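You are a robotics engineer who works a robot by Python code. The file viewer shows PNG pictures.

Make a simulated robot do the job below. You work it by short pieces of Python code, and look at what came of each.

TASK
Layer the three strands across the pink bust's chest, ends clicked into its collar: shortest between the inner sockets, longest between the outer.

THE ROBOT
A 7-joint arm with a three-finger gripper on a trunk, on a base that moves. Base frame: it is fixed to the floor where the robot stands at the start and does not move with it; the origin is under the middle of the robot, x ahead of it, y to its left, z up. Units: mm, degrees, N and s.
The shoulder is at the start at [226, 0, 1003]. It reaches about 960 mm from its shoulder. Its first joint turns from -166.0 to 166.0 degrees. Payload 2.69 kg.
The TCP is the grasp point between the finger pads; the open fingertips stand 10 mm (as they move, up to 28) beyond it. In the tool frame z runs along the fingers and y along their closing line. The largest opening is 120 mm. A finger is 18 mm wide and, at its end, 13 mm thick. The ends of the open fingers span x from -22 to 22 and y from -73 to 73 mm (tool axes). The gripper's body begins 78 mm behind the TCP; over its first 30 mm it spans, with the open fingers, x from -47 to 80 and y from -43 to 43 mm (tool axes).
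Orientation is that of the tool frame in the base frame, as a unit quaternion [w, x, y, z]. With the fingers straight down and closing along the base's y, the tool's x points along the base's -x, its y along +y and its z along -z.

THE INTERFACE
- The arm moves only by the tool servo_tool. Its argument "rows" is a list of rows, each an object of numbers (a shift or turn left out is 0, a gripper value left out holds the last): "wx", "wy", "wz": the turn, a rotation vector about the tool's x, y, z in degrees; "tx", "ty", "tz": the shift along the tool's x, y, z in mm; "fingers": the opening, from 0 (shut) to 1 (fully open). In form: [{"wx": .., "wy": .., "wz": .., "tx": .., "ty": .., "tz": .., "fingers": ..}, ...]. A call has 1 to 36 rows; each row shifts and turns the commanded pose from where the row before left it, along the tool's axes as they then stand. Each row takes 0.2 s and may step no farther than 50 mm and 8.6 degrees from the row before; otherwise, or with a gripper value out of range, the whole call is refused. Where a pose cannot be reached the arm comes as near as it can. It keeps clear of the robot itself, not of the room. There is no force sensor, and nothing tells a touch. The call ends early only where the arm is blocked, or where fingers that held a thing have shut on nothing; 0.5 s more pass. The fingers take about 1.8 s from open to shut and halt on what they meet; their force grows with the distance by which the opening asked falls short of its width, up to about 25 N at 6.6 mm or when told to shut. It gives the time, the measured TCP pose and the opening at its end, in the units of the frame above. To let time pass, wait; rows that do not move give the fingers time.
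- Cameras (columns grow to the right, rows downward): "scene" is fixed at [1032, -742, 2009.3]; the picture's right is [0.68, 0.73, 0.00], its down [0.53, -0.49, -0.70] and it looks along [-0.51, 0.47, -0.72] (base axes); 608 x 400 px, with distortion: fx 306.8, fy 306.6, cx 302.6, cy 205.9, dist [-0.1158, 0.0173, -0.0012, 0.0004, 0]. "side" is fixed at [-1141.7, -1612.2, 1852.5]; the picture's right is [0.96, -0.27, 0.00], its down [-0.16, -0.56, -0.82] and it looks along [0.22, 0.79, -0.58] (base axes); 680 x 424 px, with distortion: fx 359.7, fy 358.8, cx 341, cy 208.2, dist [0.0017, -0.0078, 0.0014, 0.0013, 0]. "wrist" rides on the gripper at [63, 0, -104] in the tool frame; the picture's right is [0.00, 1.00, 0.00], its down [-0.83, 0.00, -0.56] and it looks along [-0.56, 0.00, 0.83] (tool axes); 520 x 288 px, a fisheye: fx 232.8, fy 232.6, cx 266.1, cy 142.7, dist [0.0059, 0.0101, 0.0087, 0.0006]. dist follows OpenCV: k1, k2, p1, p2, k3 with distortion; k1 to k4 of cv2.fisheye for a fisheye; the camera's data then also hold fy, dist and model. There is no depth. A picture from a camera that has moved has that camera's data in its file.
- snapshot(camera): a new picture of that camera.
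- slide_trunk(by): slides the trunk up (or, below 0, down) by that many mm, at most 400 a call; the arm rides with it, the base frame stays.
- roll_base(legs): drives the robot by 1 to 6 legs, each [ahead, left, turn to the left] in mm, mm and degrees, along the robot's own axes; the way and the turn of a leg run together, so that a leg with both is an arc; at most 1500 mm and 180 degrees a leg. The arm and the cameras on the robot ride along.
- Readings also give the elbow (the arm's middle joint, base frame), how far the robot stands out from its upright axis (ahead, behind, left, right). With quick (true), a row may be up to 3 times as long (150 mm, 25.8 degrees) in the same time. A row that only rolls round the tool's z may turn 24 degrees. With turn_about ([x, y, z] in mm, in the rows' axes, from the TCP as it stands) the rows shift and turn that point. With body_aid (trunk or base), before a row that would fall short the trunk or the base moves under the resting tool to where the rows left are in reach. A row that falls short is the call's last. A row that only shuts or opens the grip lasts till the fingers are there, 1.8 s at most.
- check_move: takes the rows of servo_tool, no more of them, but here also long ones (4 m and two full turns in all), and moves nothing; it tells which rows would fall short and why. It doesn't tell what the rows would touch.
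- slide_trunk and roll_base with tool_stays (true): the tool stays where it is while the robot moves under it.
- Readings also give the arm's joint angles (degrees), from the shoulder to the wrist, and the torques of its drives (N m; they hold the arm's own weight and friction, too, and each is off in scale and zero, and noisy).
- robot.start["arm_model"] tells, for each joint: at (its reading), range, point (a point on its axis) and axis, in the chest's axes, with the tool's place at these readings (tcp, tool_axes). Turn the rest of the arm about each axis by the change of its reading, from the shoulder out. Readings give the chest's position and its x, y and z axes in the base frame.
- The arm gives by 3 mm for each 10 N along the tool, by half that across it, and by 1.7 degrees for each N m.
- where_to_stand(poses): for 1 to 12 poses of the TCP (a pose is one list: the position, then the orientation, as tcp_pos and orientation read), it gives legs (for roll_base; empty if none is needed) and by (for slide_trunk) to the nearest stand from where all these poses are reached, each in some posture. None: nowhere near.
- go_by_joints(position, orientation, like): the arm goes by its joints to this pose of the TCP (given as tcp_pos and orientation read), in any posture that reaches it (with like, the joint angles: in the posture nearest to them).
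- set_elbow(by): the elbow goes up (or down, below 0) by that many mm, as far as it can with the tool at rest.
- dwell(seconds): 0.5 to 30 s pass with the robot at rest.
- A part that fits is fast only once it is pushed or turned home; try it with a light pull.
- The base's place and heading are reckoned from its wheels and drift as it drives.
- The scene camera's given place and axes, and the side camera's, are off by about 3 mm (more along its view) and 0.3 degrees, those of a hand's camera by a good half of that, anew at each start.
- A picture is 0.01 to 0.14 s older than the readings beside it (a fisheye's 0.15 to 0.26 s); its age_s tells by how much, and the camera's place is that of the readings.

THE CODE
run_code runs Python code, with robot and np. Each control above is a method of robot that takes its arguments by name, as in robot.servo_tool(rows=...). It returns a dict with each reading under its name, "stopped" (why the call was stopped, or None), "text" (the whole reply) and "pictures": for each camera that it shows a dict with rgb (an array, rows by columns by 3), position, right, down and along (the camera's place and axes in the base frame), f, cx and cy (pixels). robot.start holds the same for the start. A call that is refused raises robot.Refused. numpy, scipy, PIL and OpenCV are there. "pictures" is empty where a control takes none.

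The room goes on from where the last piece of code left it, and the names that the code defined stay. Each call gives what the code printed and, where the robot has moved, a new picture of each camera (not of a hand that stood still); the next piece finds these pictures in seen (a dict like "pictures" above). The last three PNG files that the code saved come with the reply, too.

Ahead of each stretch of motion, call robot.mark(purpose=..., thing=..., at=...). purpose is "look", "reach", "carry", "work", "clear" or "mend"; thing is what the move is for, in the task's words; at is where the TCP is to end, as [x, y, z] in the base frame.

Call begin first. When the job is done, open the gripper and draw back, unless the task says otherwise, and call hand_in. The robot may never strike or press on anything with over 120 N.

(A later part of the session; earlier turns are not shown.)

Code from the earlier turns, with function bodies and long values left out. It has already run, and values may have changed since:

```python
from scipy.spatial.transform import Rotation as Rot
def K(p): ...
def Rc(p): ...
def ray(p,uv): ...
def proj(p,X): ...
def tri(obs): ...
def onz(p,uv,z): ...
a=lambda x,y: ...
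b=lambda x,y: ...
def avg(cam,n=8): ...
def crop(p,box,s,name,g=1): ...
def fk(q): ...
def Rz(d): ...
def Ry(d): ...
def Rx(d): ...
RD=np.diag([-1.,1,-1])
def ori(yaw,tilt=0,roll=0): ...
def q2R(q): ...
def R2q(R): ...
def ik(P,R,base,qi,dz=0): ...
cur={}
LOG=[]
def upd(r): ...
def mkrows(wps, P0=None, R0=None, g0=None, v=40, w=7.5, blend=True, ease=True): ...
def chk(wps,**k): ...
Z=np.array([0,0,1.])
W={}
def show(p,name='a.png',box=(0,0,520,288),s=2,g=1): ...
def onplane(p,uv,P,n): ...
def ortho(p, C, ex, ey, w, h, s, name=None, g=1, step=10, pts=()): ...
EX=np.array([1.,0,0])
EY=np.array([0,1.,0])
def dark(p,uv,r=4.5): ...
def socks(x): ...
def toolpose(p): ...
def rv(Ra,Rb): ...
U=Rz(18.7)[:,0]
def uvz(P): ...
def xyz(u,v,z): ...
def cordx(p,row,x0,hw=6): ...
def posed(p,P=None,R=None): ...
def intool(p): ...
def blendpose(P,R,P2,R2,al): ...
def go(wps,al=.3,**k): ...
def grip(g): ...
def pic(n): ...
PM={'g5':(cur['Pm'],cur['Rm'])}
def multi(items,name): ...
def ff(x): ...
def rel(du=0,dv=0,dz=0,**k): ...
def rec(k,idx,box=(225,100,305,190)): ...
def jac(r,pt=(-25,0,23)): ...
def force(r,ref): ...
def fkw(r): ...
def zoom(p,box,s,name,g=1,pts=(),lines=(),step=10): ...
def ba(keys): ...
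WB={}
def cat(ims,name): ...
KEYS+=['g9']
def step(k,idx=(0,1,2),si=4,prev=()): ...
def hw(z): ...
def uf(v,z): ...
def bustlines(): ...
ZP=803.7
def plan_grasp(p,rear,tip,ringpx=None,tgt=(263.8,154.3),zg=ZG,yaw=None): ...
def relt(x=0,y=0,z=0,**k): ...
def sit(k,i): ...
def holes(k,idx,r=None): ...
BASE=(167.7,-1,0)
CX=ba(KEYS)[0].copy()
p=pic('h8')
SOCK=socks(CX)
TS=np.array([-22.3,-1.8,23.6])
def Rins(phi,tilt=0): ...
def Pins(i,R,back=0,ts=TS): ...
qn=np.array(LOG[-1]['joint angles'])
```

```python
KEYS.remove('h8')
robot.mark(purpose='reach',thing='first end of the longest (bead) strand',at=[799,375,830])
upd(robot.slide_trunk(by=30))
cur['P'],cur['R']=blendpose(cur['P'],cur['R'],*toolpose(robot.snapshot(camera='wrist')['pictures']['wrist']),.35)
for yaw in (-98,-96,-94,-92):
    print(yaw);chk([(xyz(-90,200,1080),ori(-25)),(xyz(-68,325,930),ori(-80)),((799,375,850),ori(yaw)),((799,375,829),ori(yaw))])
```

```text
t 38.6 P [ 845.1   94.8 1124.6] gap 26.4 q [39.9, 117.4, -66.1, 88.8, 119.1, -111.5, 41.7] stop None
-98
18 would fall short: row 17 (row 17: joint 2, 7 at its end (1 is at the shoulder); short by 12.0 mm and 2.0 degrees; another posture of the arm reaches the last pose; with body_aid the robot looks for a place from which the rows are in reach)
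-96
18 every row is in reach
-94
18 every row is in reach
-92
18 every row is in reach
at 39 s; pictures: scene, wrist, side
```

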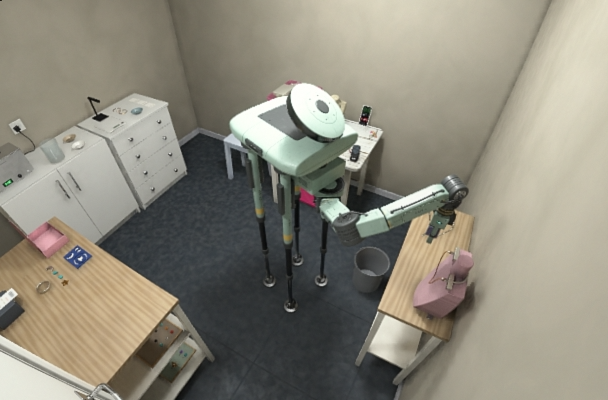

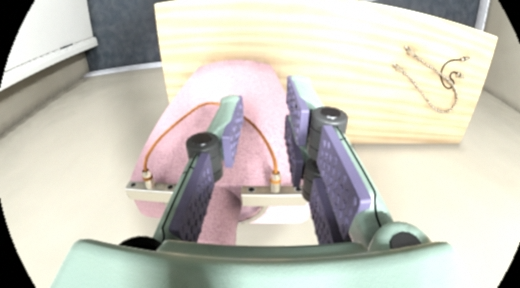

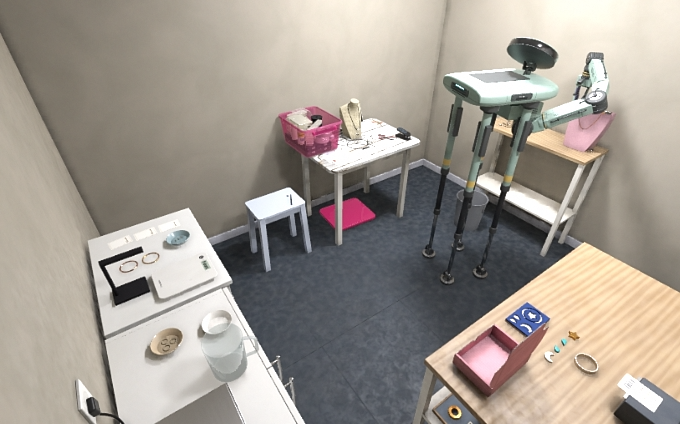

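```python
go([(xyz(-90,200,1080),ori(-25)),(xyz(-68,325,930),ori(-80)),((799,375,850),ori(-94))],w=8.3)
zoom(pic('p1'),(215,60,315,150),10,'a.png',1.5);print(cur['r']['text'])
```

```text
t 42.3 P [800.5 374.8 850.3] gap 26.4 q [-3.9, 122.9, -118.6, 91.1, 125.8, -65.8, 172.6] stop None
  err uvz [ 1.36 -0.24 -0.02] [-0.04 -0.1   0.05] 16 rows; tq [-1.43, 20.27, 9.09, -4.33, -0.11, -0.11, -0.06]
time_s: 42.3
tcp_pos: [800.5, 374.8, 850.3]
orientation: [0.001, 0.732, 0.681, -0.001]
finger_gap: 26.4
joint angles: [-3.9, 122.9, -118.6, 91.1, 125.8, -65.8, 172.6]
joint torques: [-1.43, 20.27, 9.09, -4.33, -0.11, -0.11, -0.06]
elbow: [703.8, 48.7, 1217.6]
joints allow a turn about the tool's z of: [0.0, -350.0]
trunk travel left (down, up): [-610.0, 3.0]
robot x, y, heading: [170.6, -0.4, 0.0]
stands out: [674.0, 306.0, 463.0, 306.0]
chest position: [294.8, -0.2, 1032.4]
chest axes: [[1.0, -0.0011, 0.0001], [0.0011, 1.0, 0.0], [-0.0001, 0.0, 1.0]]
at 42 s; pictures: scene, wrist, side, a.png
```

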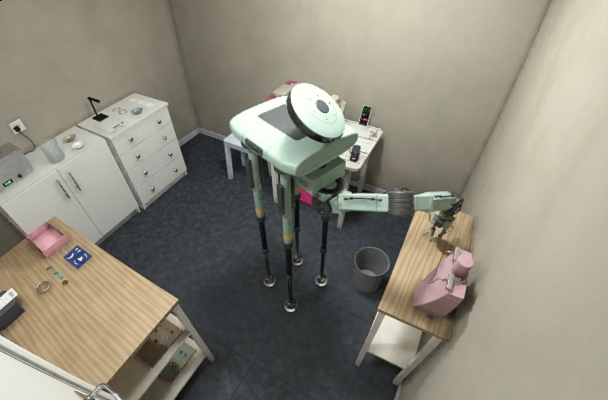

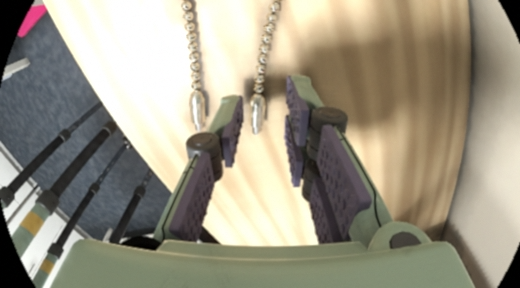

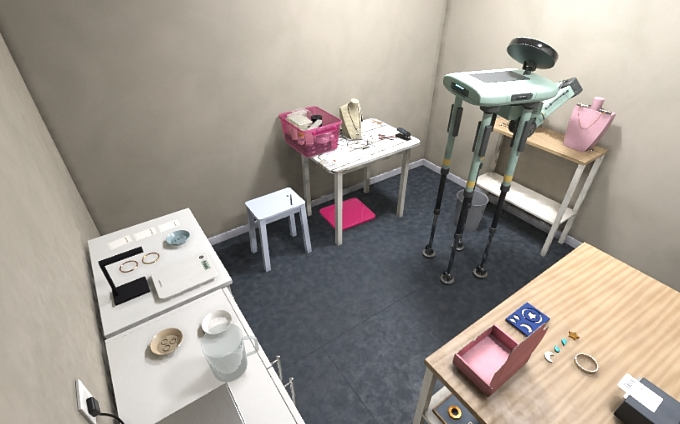

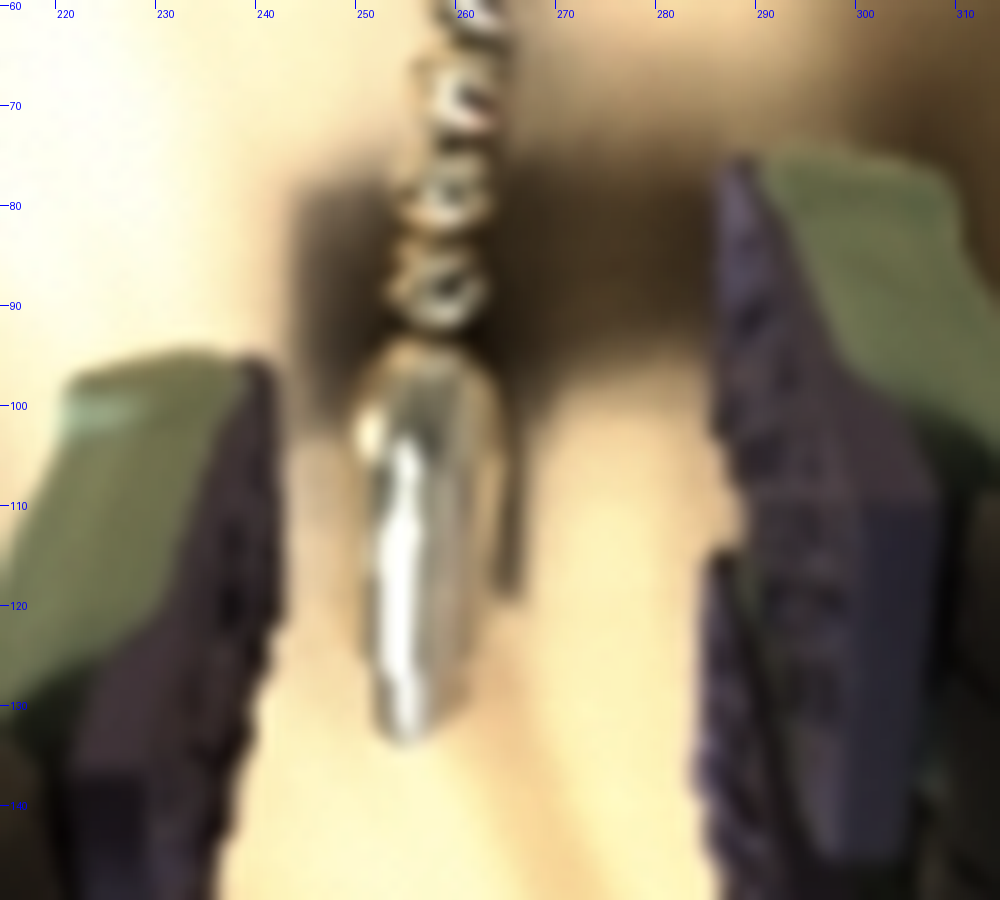

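```python
G,R=plan_grasp(W['p1'],(257.6,93.5),(255.6,134),yaw=-94,tgt=(262.3,153.3),zg=829.2)
chk([(G+8*Z,R),(G,R)],v=10)
go([(G+8*Z,R),(G,R)],v=10)
pic('p2');multi([(W[j],(225,70,305,165),8) for j in ('g3','p2')],'a.png')
```

```text
rear [793.75 378.09 803.7 ] tip [789.32 345.28 803.7 ] len 33.111398967098516 yaw -97.67734794669803
G [794.27 378.23 829.2 ] shift in tool [ 2.81 -5.36 20.79]
5 every row is in reach
t 43.5 P [796.  377.4 828.6] gap 26.4 q [-6.2, 123.4, -122.8, 91.9, 127.2, -62.1, 172.5] stop None
  err uvz [ 1.19 -1.14  0.1 ] [-0.22 -0.02  0.03] 5 rows; tq [-1.81, 19.48, 8.26, -4.29, -0.11, -0.06, -0.05]
at 44 s; pictures: scene, wrist, side, a.png
```

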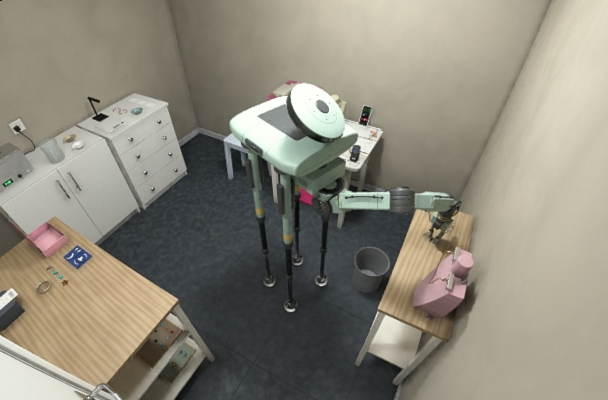

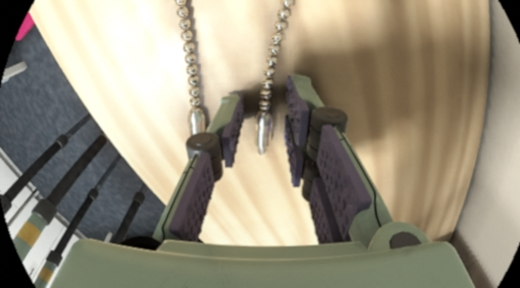

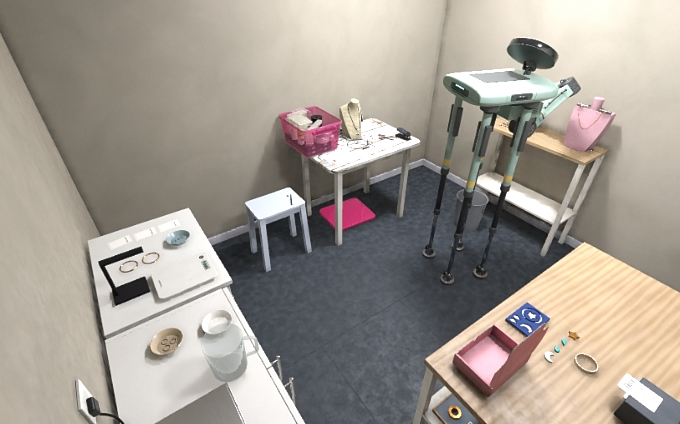

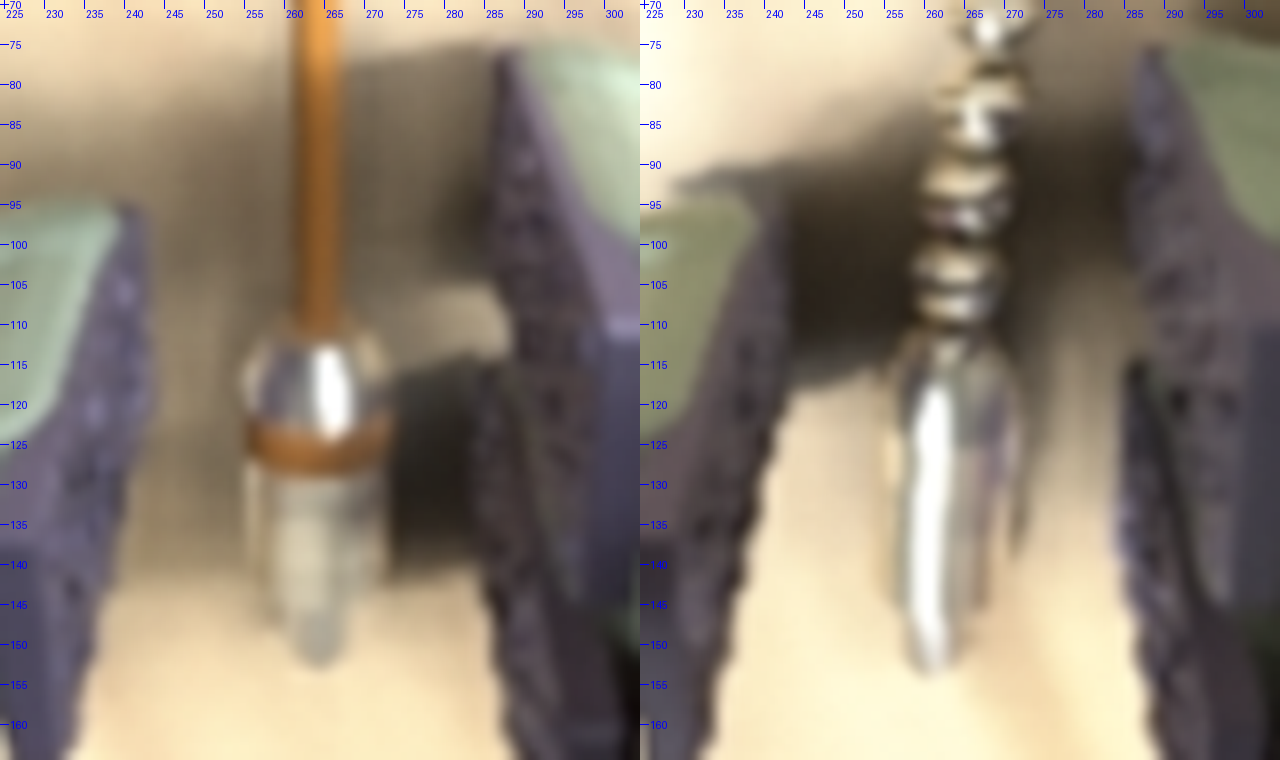

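```python
grip(0)
pic('p3');multi([(W[j],(225,70,305,165),8) for j in ('h3','p3')],'a.png')
R5=Rins(-25)
wp=[(cur['P']+[0,-3,40],ori(-88)),(xyz(-75,250,990),ori(-40)),(xyz(-75,150,1070),Rz(-18)@Rins(-15)),(Pins(5,R5,17),R5)];chk(wp+[(Pins(5,R5,-5),R5)])
for ph in (-28,-30):
    R=Rins(ph);chk(wp[:3]+[(Pins(5,R,17),R),(Pins(5,R,-5),R)])
```

```text
t 44.5 P [796.1 377.2 828.4] gap 10.4 q [-6.2, 123.4, -122.8, 91.9, 127.2, -62.0, 172.5] stop None
  err uvz [ 1.05 -1.22 -0.83] [-0.02 -0.07  0.13] [-1.86, 20.08, 8.43, -4.52, 0.0, -0.16, -0.06]
19 every row is in reach
19 every row is in reach
19 would fall short: row 17 (row 17: joint 2, 6 at its end (1 is at the shoulder); short by 9.0 mm and 4.0 degrees; another posture of the arm reaches the last pose; with body_aid the robot looks for a place from which the rows are in reach)
at 45 s; pictures: scene, wrist, side, a.png
```

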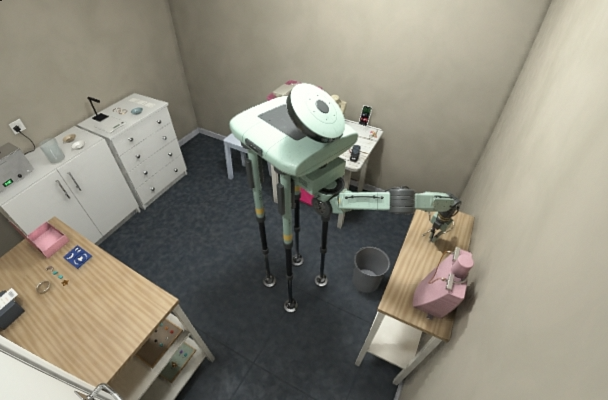

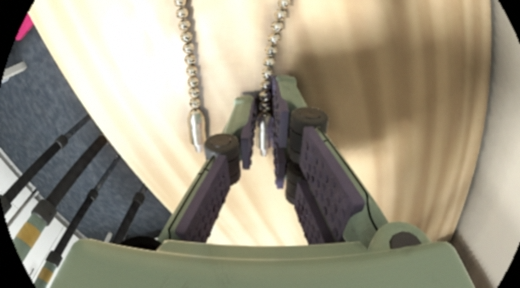

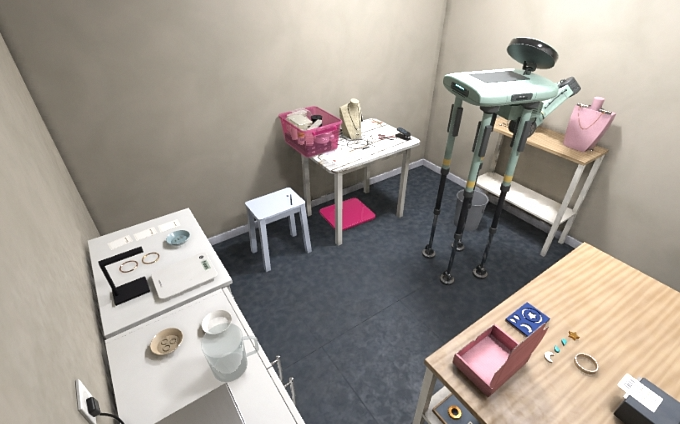

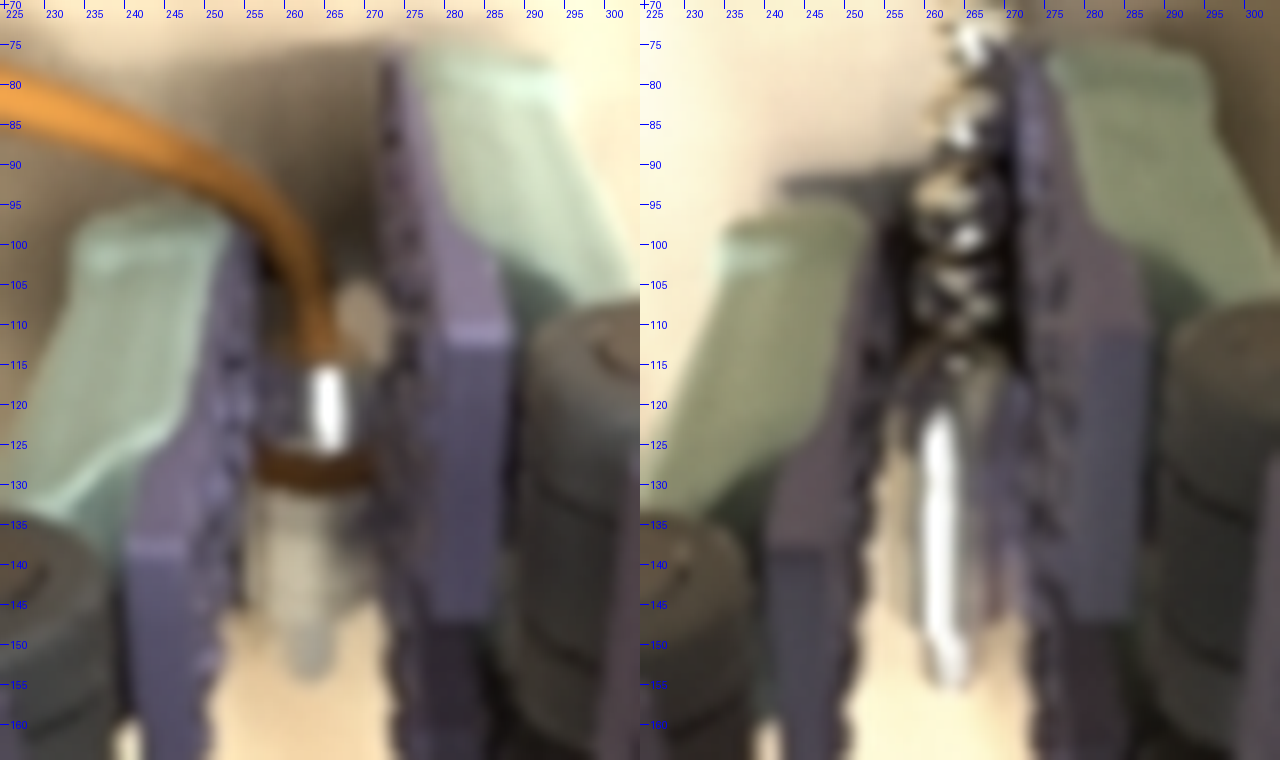

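```python
R5=Rins(-27)
robot.mark(purpose='carry',thing='first end of the longest (bead) strand, to the left outer socket',at=Pins(5,R5).tolist())
wp=[(cur['P']+[0,-3,40],ori(-88)),(xyz(-72,275,1000),ori(-40)),(xyz(-72,160,1072),Rz(-18)@Rins(-16)),(Pins(5,R5,20),R5)]
go(wp,v=32,w=8);REF=LOG[-1]
p=pic('p4');q=posed(p,cur['Pm'],cur['Rm']);zoom(p,(60,100,320,230),5,'b.png',pts=proj(q,SOCK));multi([(W[j],(225,100,305,190),8) for j in ('h4','p4')],'a.png')
```

```text
t 48.5 P [ 892.4  158.3 1078.1] gap 10.4 q [17.4, 123.4, -88.3, 82.0, 103.7, -115.3, 43.2] stop None
  err uvz [-0.08 -0.56  0.15] [-0.2   0.38  0.18] 18 rows; tq [-2.29, 17.83, 8.68, -3.71, -0.54, -0.8, -0.04]
at 49 s; pictures: scene, wrist, side, b.png, a.png
```

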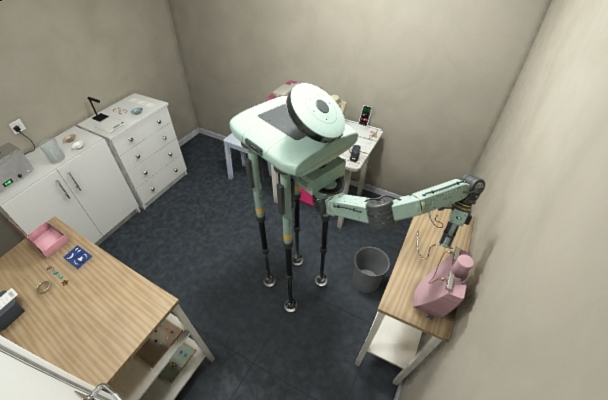

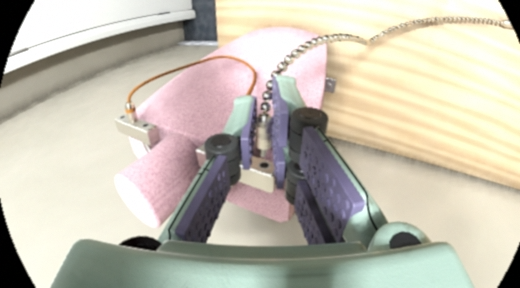

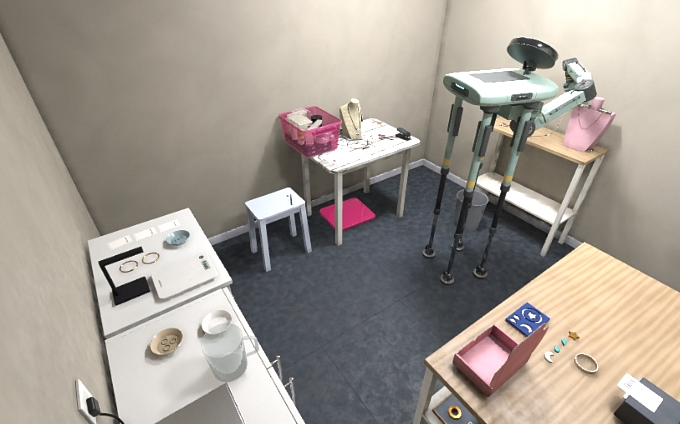

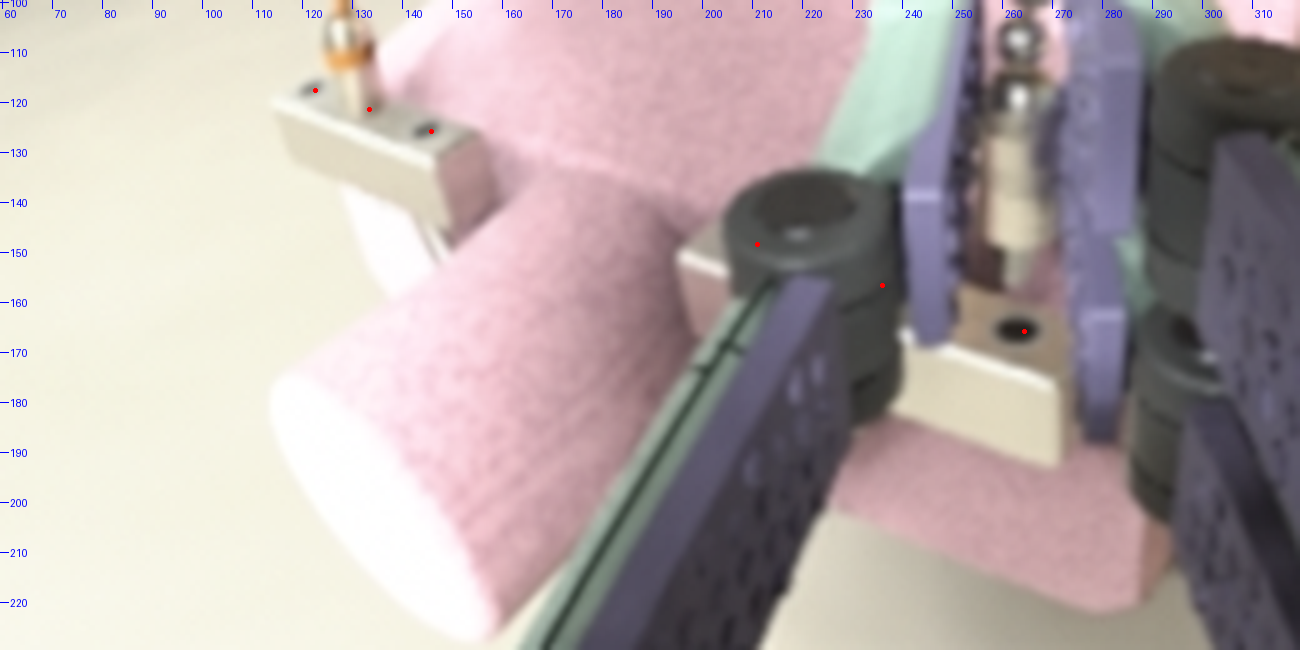

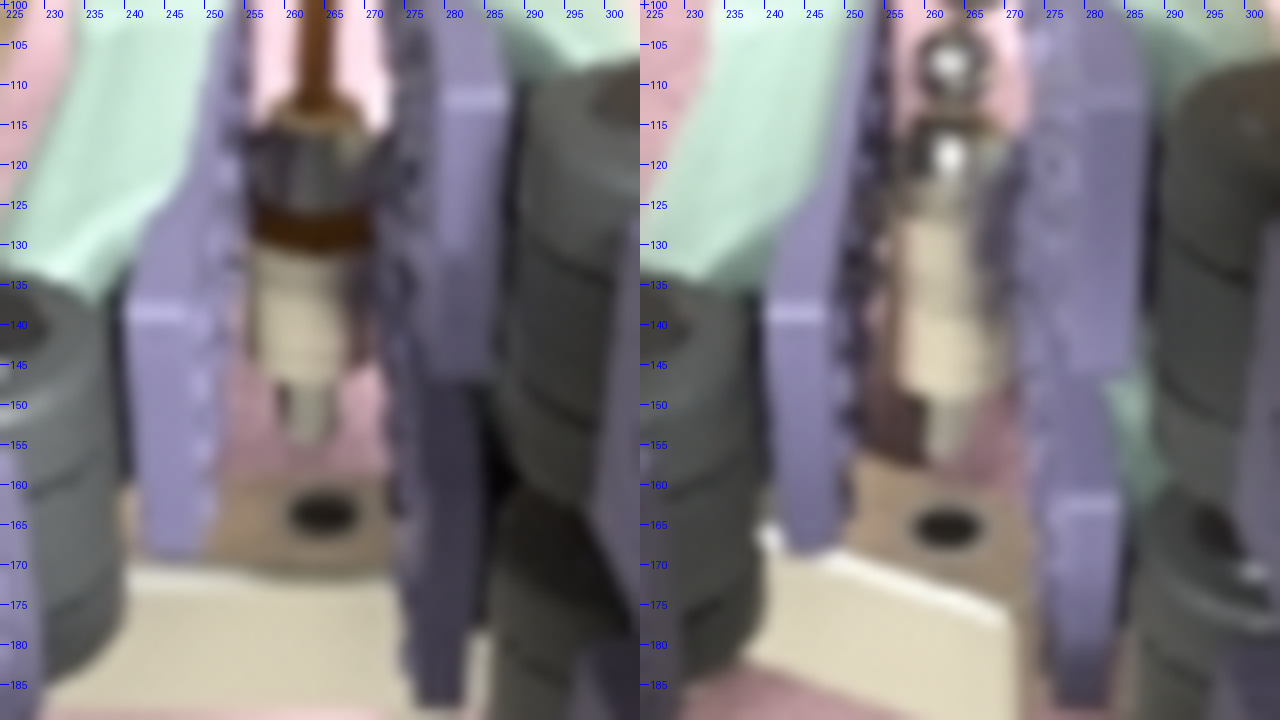

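```python
def loc(k,idx,si):
    holes(k,idx);PM[k]=(cur['Pm'],cur['Rm']);X_,P_,R_=ba(KEYS+[k]);s=R_.T@(socks(X_)[si]-P_);print('socket in tool',s,'axis in tool',R_.T@U);return s
s=loc('p4',[0,2,5],5)
chk([(cur['P']+24*U,cur['R'])],v=4)
```

```text
{0: (array([121.91, 117.28]), array([-0.77, -0.26])), 2: (array([144.77, 125.48]), array([-0.97, -0.35])), 5: (array([262.97, 165.6 ]), array([-1.47, -0.18]))}
collar [ 965.48   72.87 1057.99   18.73   43.89   23.98] sd [0.3  0.17 0.32 0.07 0.12 0.07] cost 34.476591497564094
socket in tool [-42.21  -2.18  23.02] axis in tool [-1.    0.   -0.01]
8 every row is in reach
at 49 s; pictures: scene, wrist, side
```

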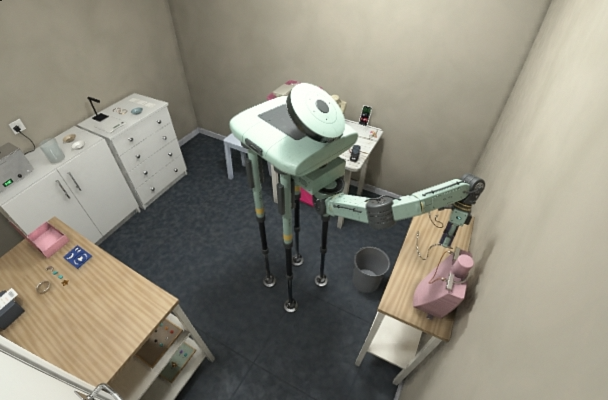

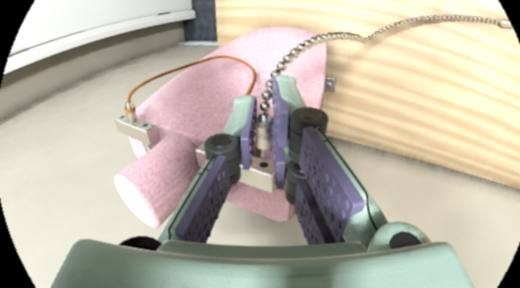

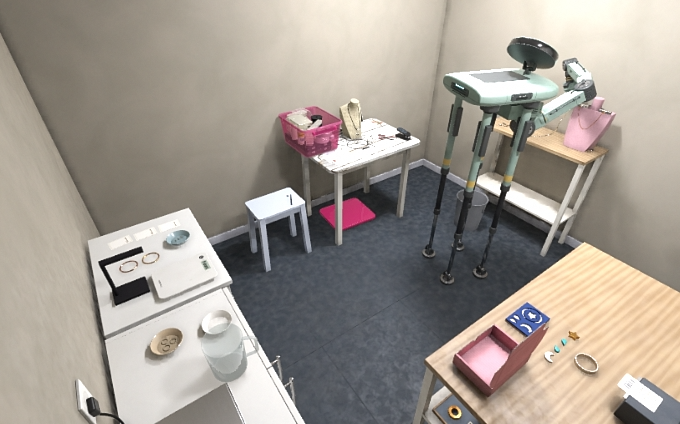

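```python
robot.mark(purpose='work',thing='press the bead end into the left outer socket and try it',at=Pins(5,R5,1.5).tolist())
go([(cur['P']+22.5*U,cur['R'])],al=0,v=4)
force(LOG[-1],REF);pic('p5');loc('p5',[0,2],5);multi([(W[j],(225,100,305,190),8) for j in ('h5','p5')],'a.png')
```

```text
t 51.0 P [ 909.3  164.9 1078.4] gap 10.4 q [14.3, 122.2, -90.0, 76.7, 101.9, -116.1, 40.2] stop None
  err uvz [-4.79  0.92  0.42] [-0.25  0.99 -0.05] 8 rows; tq [-0.79, 18.65, 8.21, -6.25, -3.61, 1.9, -0.04]
force on hand uvz [-16.17   2.7   -1.63] resid [ 0.29  0.37 -0.1   0.53 -0.05  0.02 -0.08]
{0: (array([117.82, 103.6 ]), array([-0.1 , -0.72])), 2: (array([140.42, 110.1 ]), array([-0.27, -0.68]))}
collar [ 965.57   72.92 1057.8    18.73   43.95   24.01] sd [0.3  0.17 0.33 0.07 0.13 0.07] cost 33.620160898523324
socket in tool [-24.64  -2.61  23.97] axis in tool [-1.   -0.   -0.02]
at 51 s; pictures: scene, wrist, side, a.png
```

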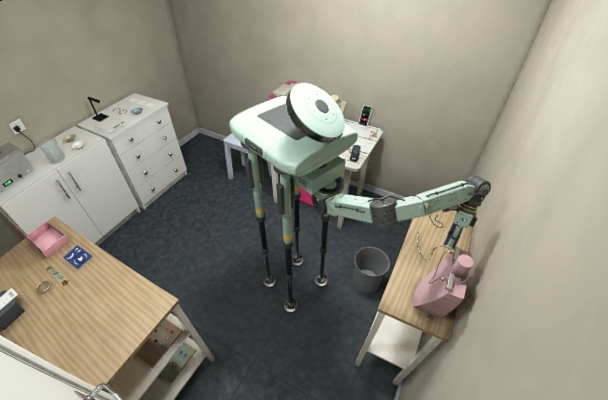

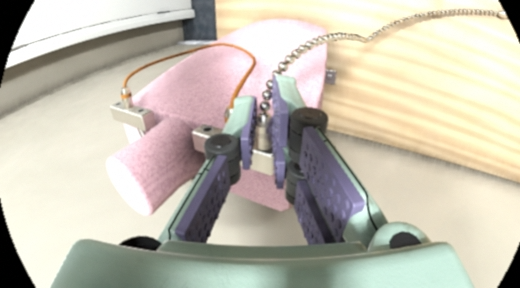

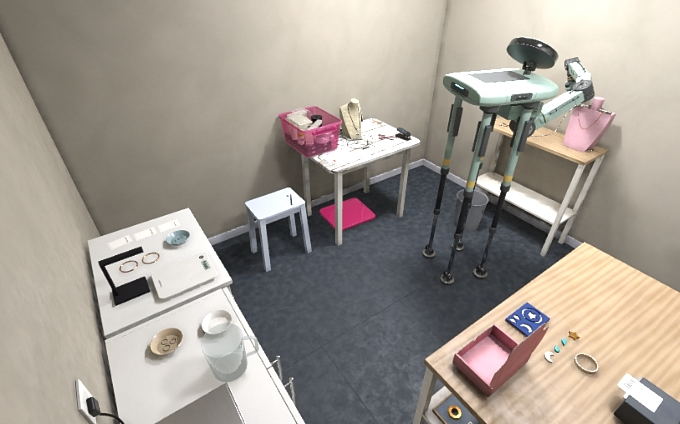

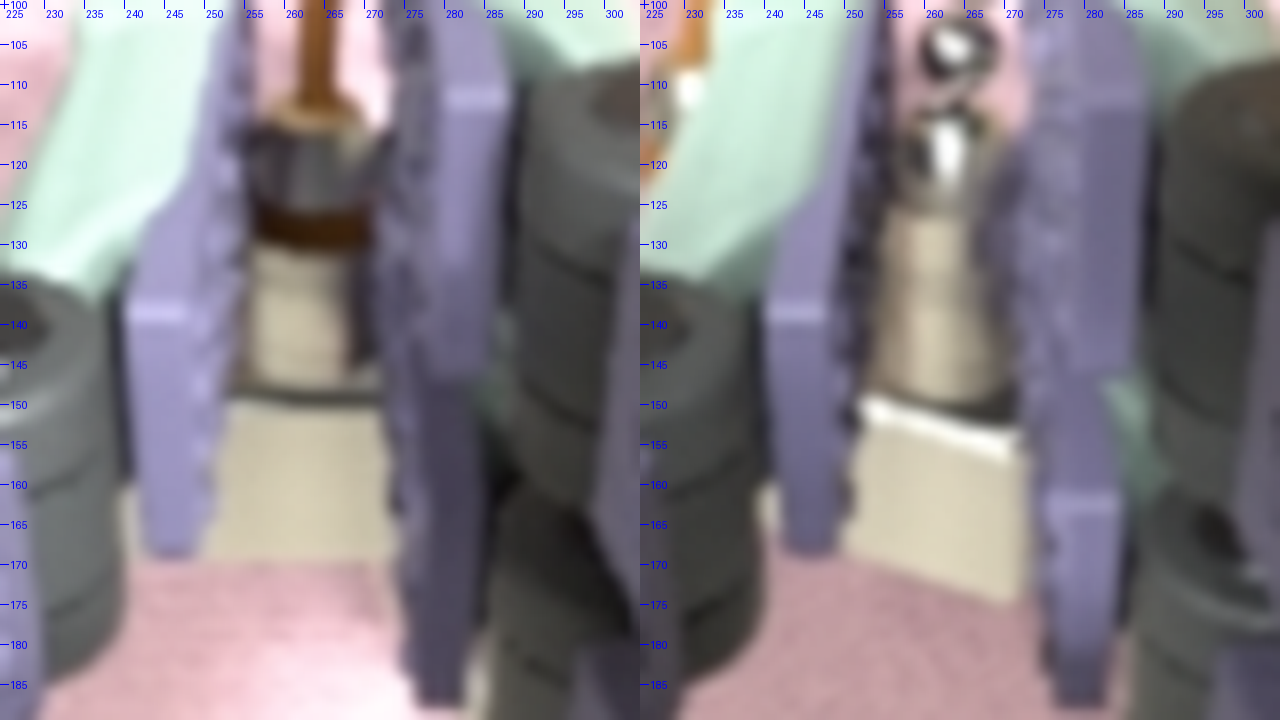

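```python
rel(-7.8,0,0,v=4)
force(LOG[-1],REF);pic('p6');loc('p6',[0,2],5);multi([(W[j],(225,100,305,190),8) for j in ('p5','p6')],'a.png')
S4=avg('scene',4);cat([zoom(S4,(400,200,480,300),8,None),ortho(S4,(780,400,808),EY,EX,360,260,2.4,None,1,20)],'b.png')
```

```text
t 52.1 P [ 907.9  162.8 1078.4] gap 10.4 q [15.4, 122.4, -89.1, 78.6, 101.4, -115.3, 40.9] stop None
  err uvz [ 1.52 -0.18  0.07] [-0.07 -0.31 -0.12] 2 rows; tq [-0.64, 17.8, 7.64, -3.2, -0.21, -1.89, -0.07]
force on hand uvz [4.04 2.35 0.89] resid [ 0.24  0.34 -0.15  0.18  0.    0.02 -0.07]
{0: (array([117.55, 102.99]), array([-1.01, -0.24])), 2: (array([140.7 , 109.38]), array([-0.82, -0.73]))}
collar [ 965.5    72.9  1057.89   18.74   43.93   24.01] sd [0.3  0.17 0.33 0.07 0.13 0.07] cost 35.77320016461396
socket in tool [-25.34  -2.07  23.5 ] axis in tool [-1. -0.  0.]
at 52 s; pictures: scene, wrist, side, a.png, b.png
```

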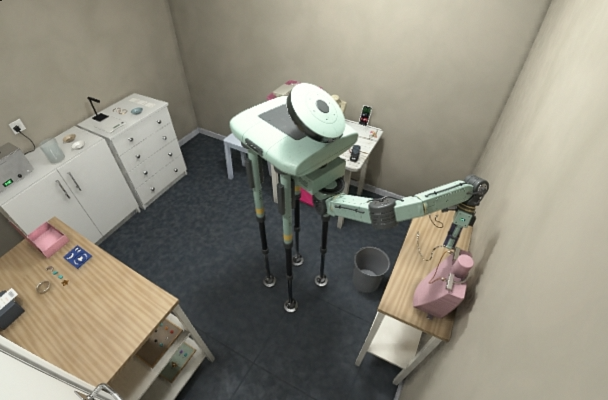

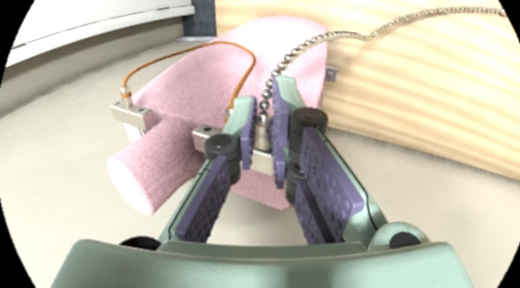

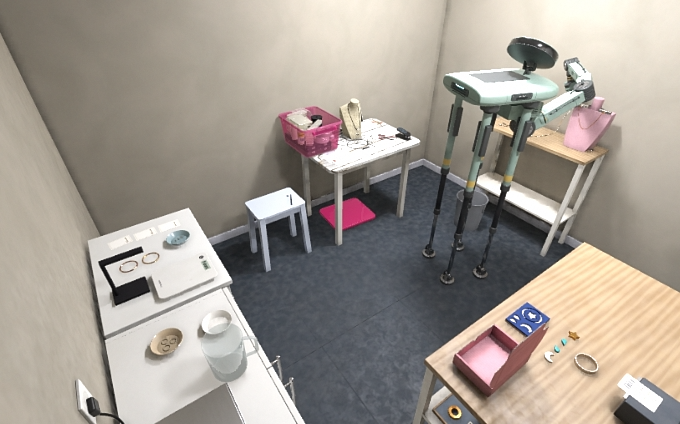

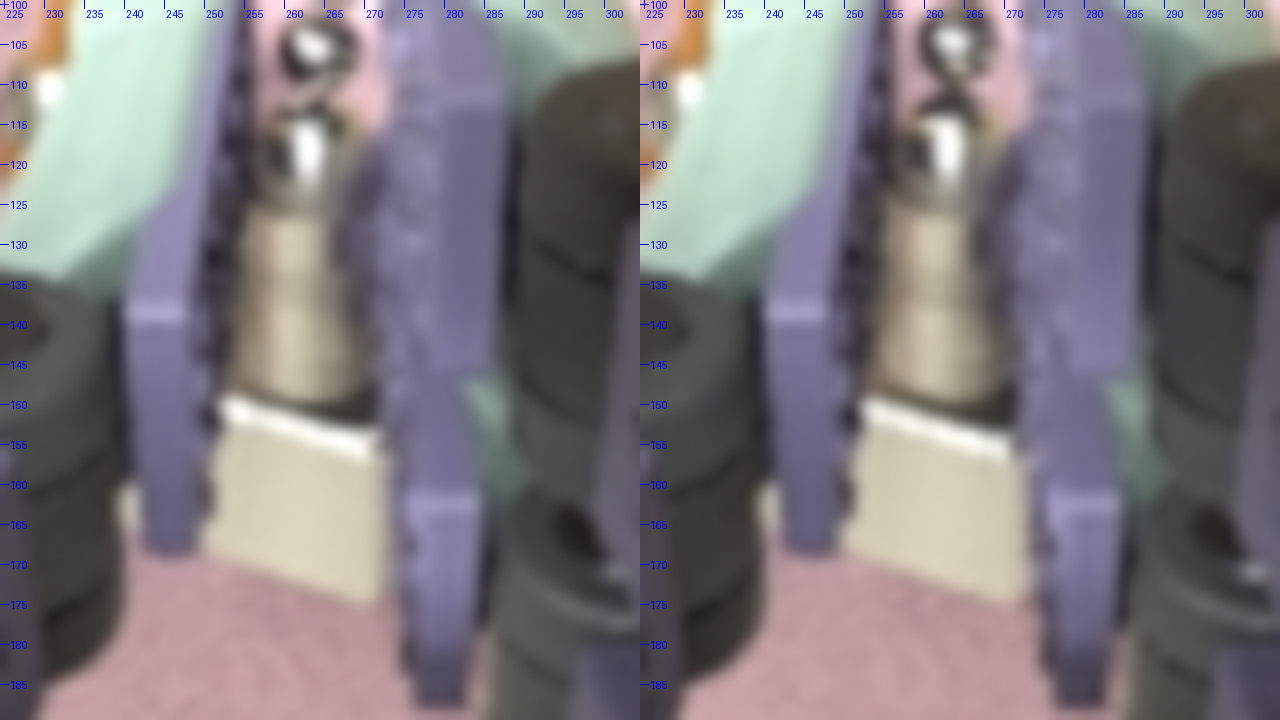

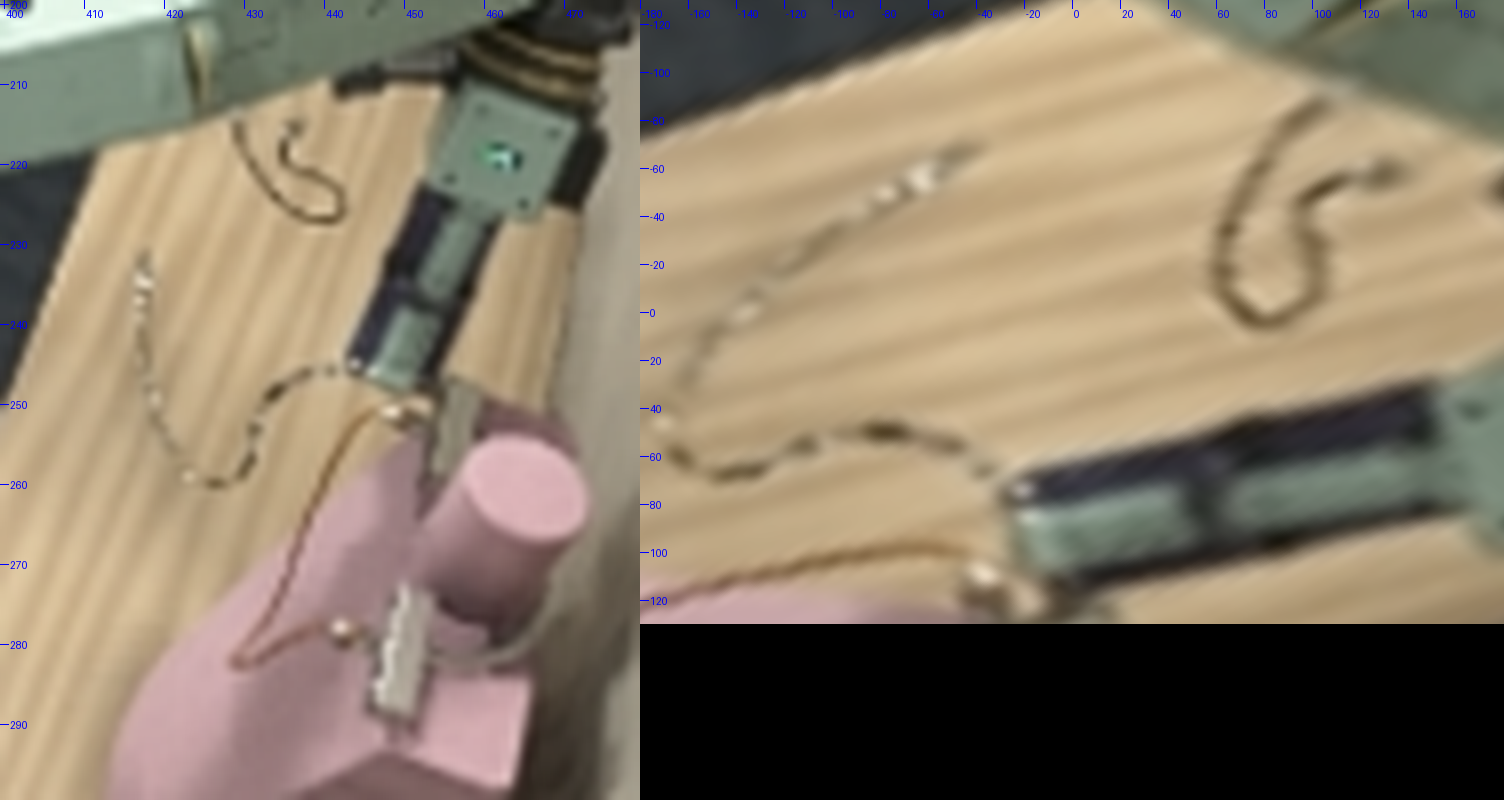

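```python
robot.mark(purpose='clear',thing='first end of the bead strand',at=(cur['P']-22*cur['R'][:,2]).tolist())
go([(cur['P']+1.5*U,cur['R'],17)],al=0);force(LOG[-1],REF)
pic('p7')
P1=cur['P']-18*cur['R'][:,2]-4*U
wp=[(P1,Rins(-21)),(xyz(-70,200,1090),ori(45),26),(xyz(-115,420,980),ori(100)),((696,505,880),ori(126)),((696,505,850),ori(128))]
chk(wp);multi([(W[j],(205,80,305,190),7) for j in ('p6','p7')],'a.png')
```

```text
t 52.7 P [ 907.7  161.9 1076.2] gap 17.2 q [15.1, 122.3, -89.5, 78.2, 101.4, -115.8, 40.9] stop None
  err uvz [-0.22 -1.55 -1.3 ] [0.17 0.17 0.16] 1 rows; tq [-2.29, 18.74, 8.77, -3.75, -0.47, -0.77, -0.04]
force on hand uvz [ 0.18 -0.47 -0.91] resid [ 0.26  0.47 -0.27 -0.02  0.06  0.05  0.  ]
19 every row is in reach
at 53 s; pictures: scene, wrist, side, a.png
```

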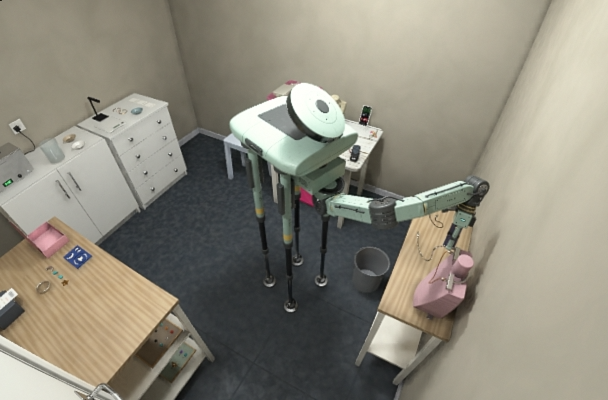

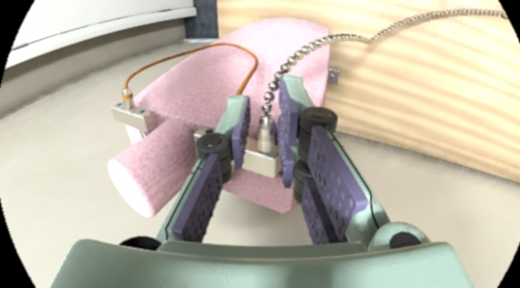

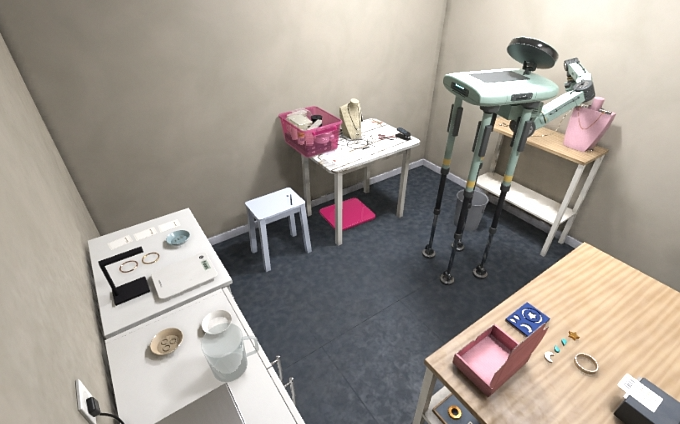

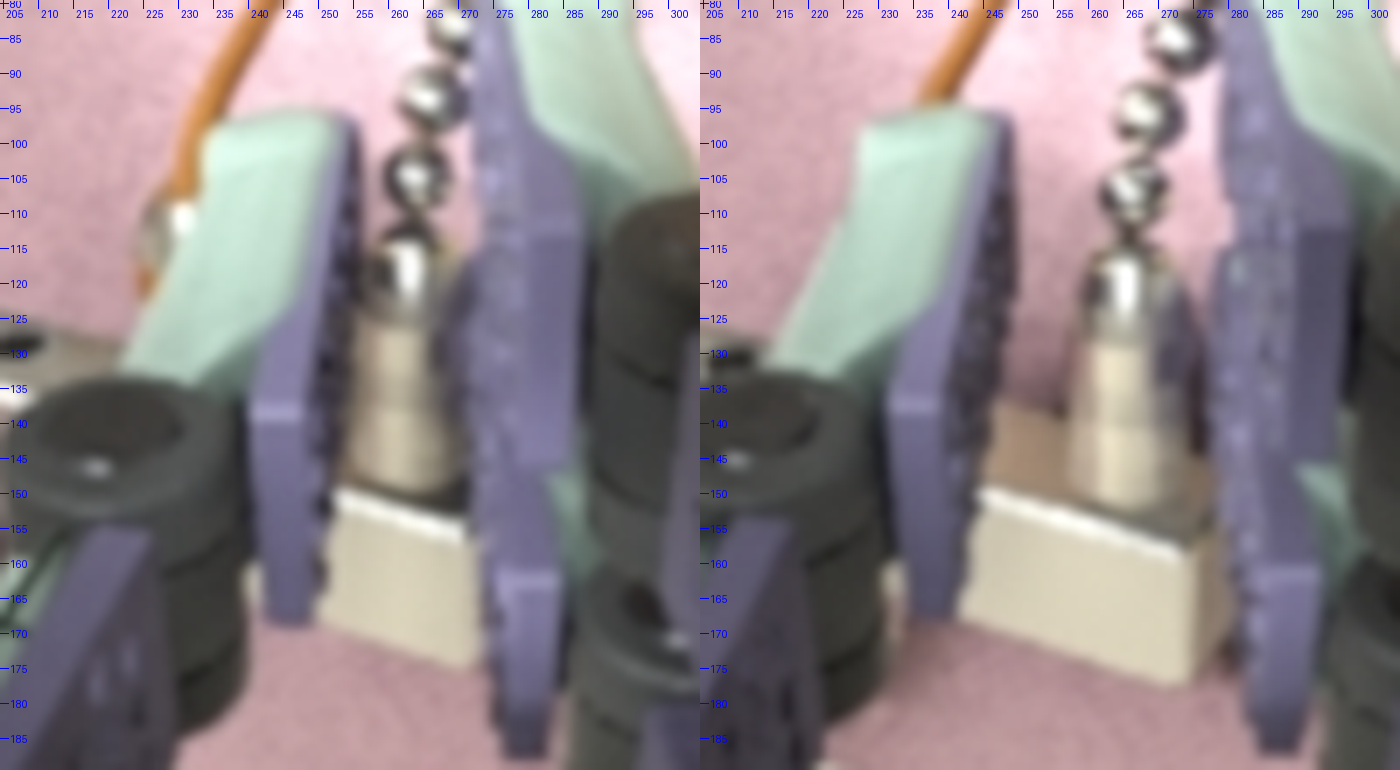

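```python
robot.mark(purpose='reach',thing='first end of the shortest (dark) strand',at=[697,504,830])
wp[0]=(cur['P']-24*cur['R'][:,2]-4*U,Rins(-23))
go(wp,w=8)
zoom(pic('d1'),(215,60,315,150),10,'a.png',1.2)
S5=avg('scene',4);D5=avg('side',4);cat([zoom(S5,(400,215,480,300),8,None),zoom(D5,(530,90,620,160),9,None,1.5)],'b.png')
```

```text
t 56.8 P [696.8 503.2 850.4] gap 26.4 q [-17.9, 96.0, -89.2, 81.8, 96.0, -91.6, -28.0] stop None
  err uvz [ 0.26 -2.3   0.03] [-0.17  0.02  0.11] 18 rows; tq [-1.39, 21.95, 11.34, 0.04, 0.01, -0.14, -0.02]
at 57 s; pictures: scene, wrist, side, a.png, b.png
```

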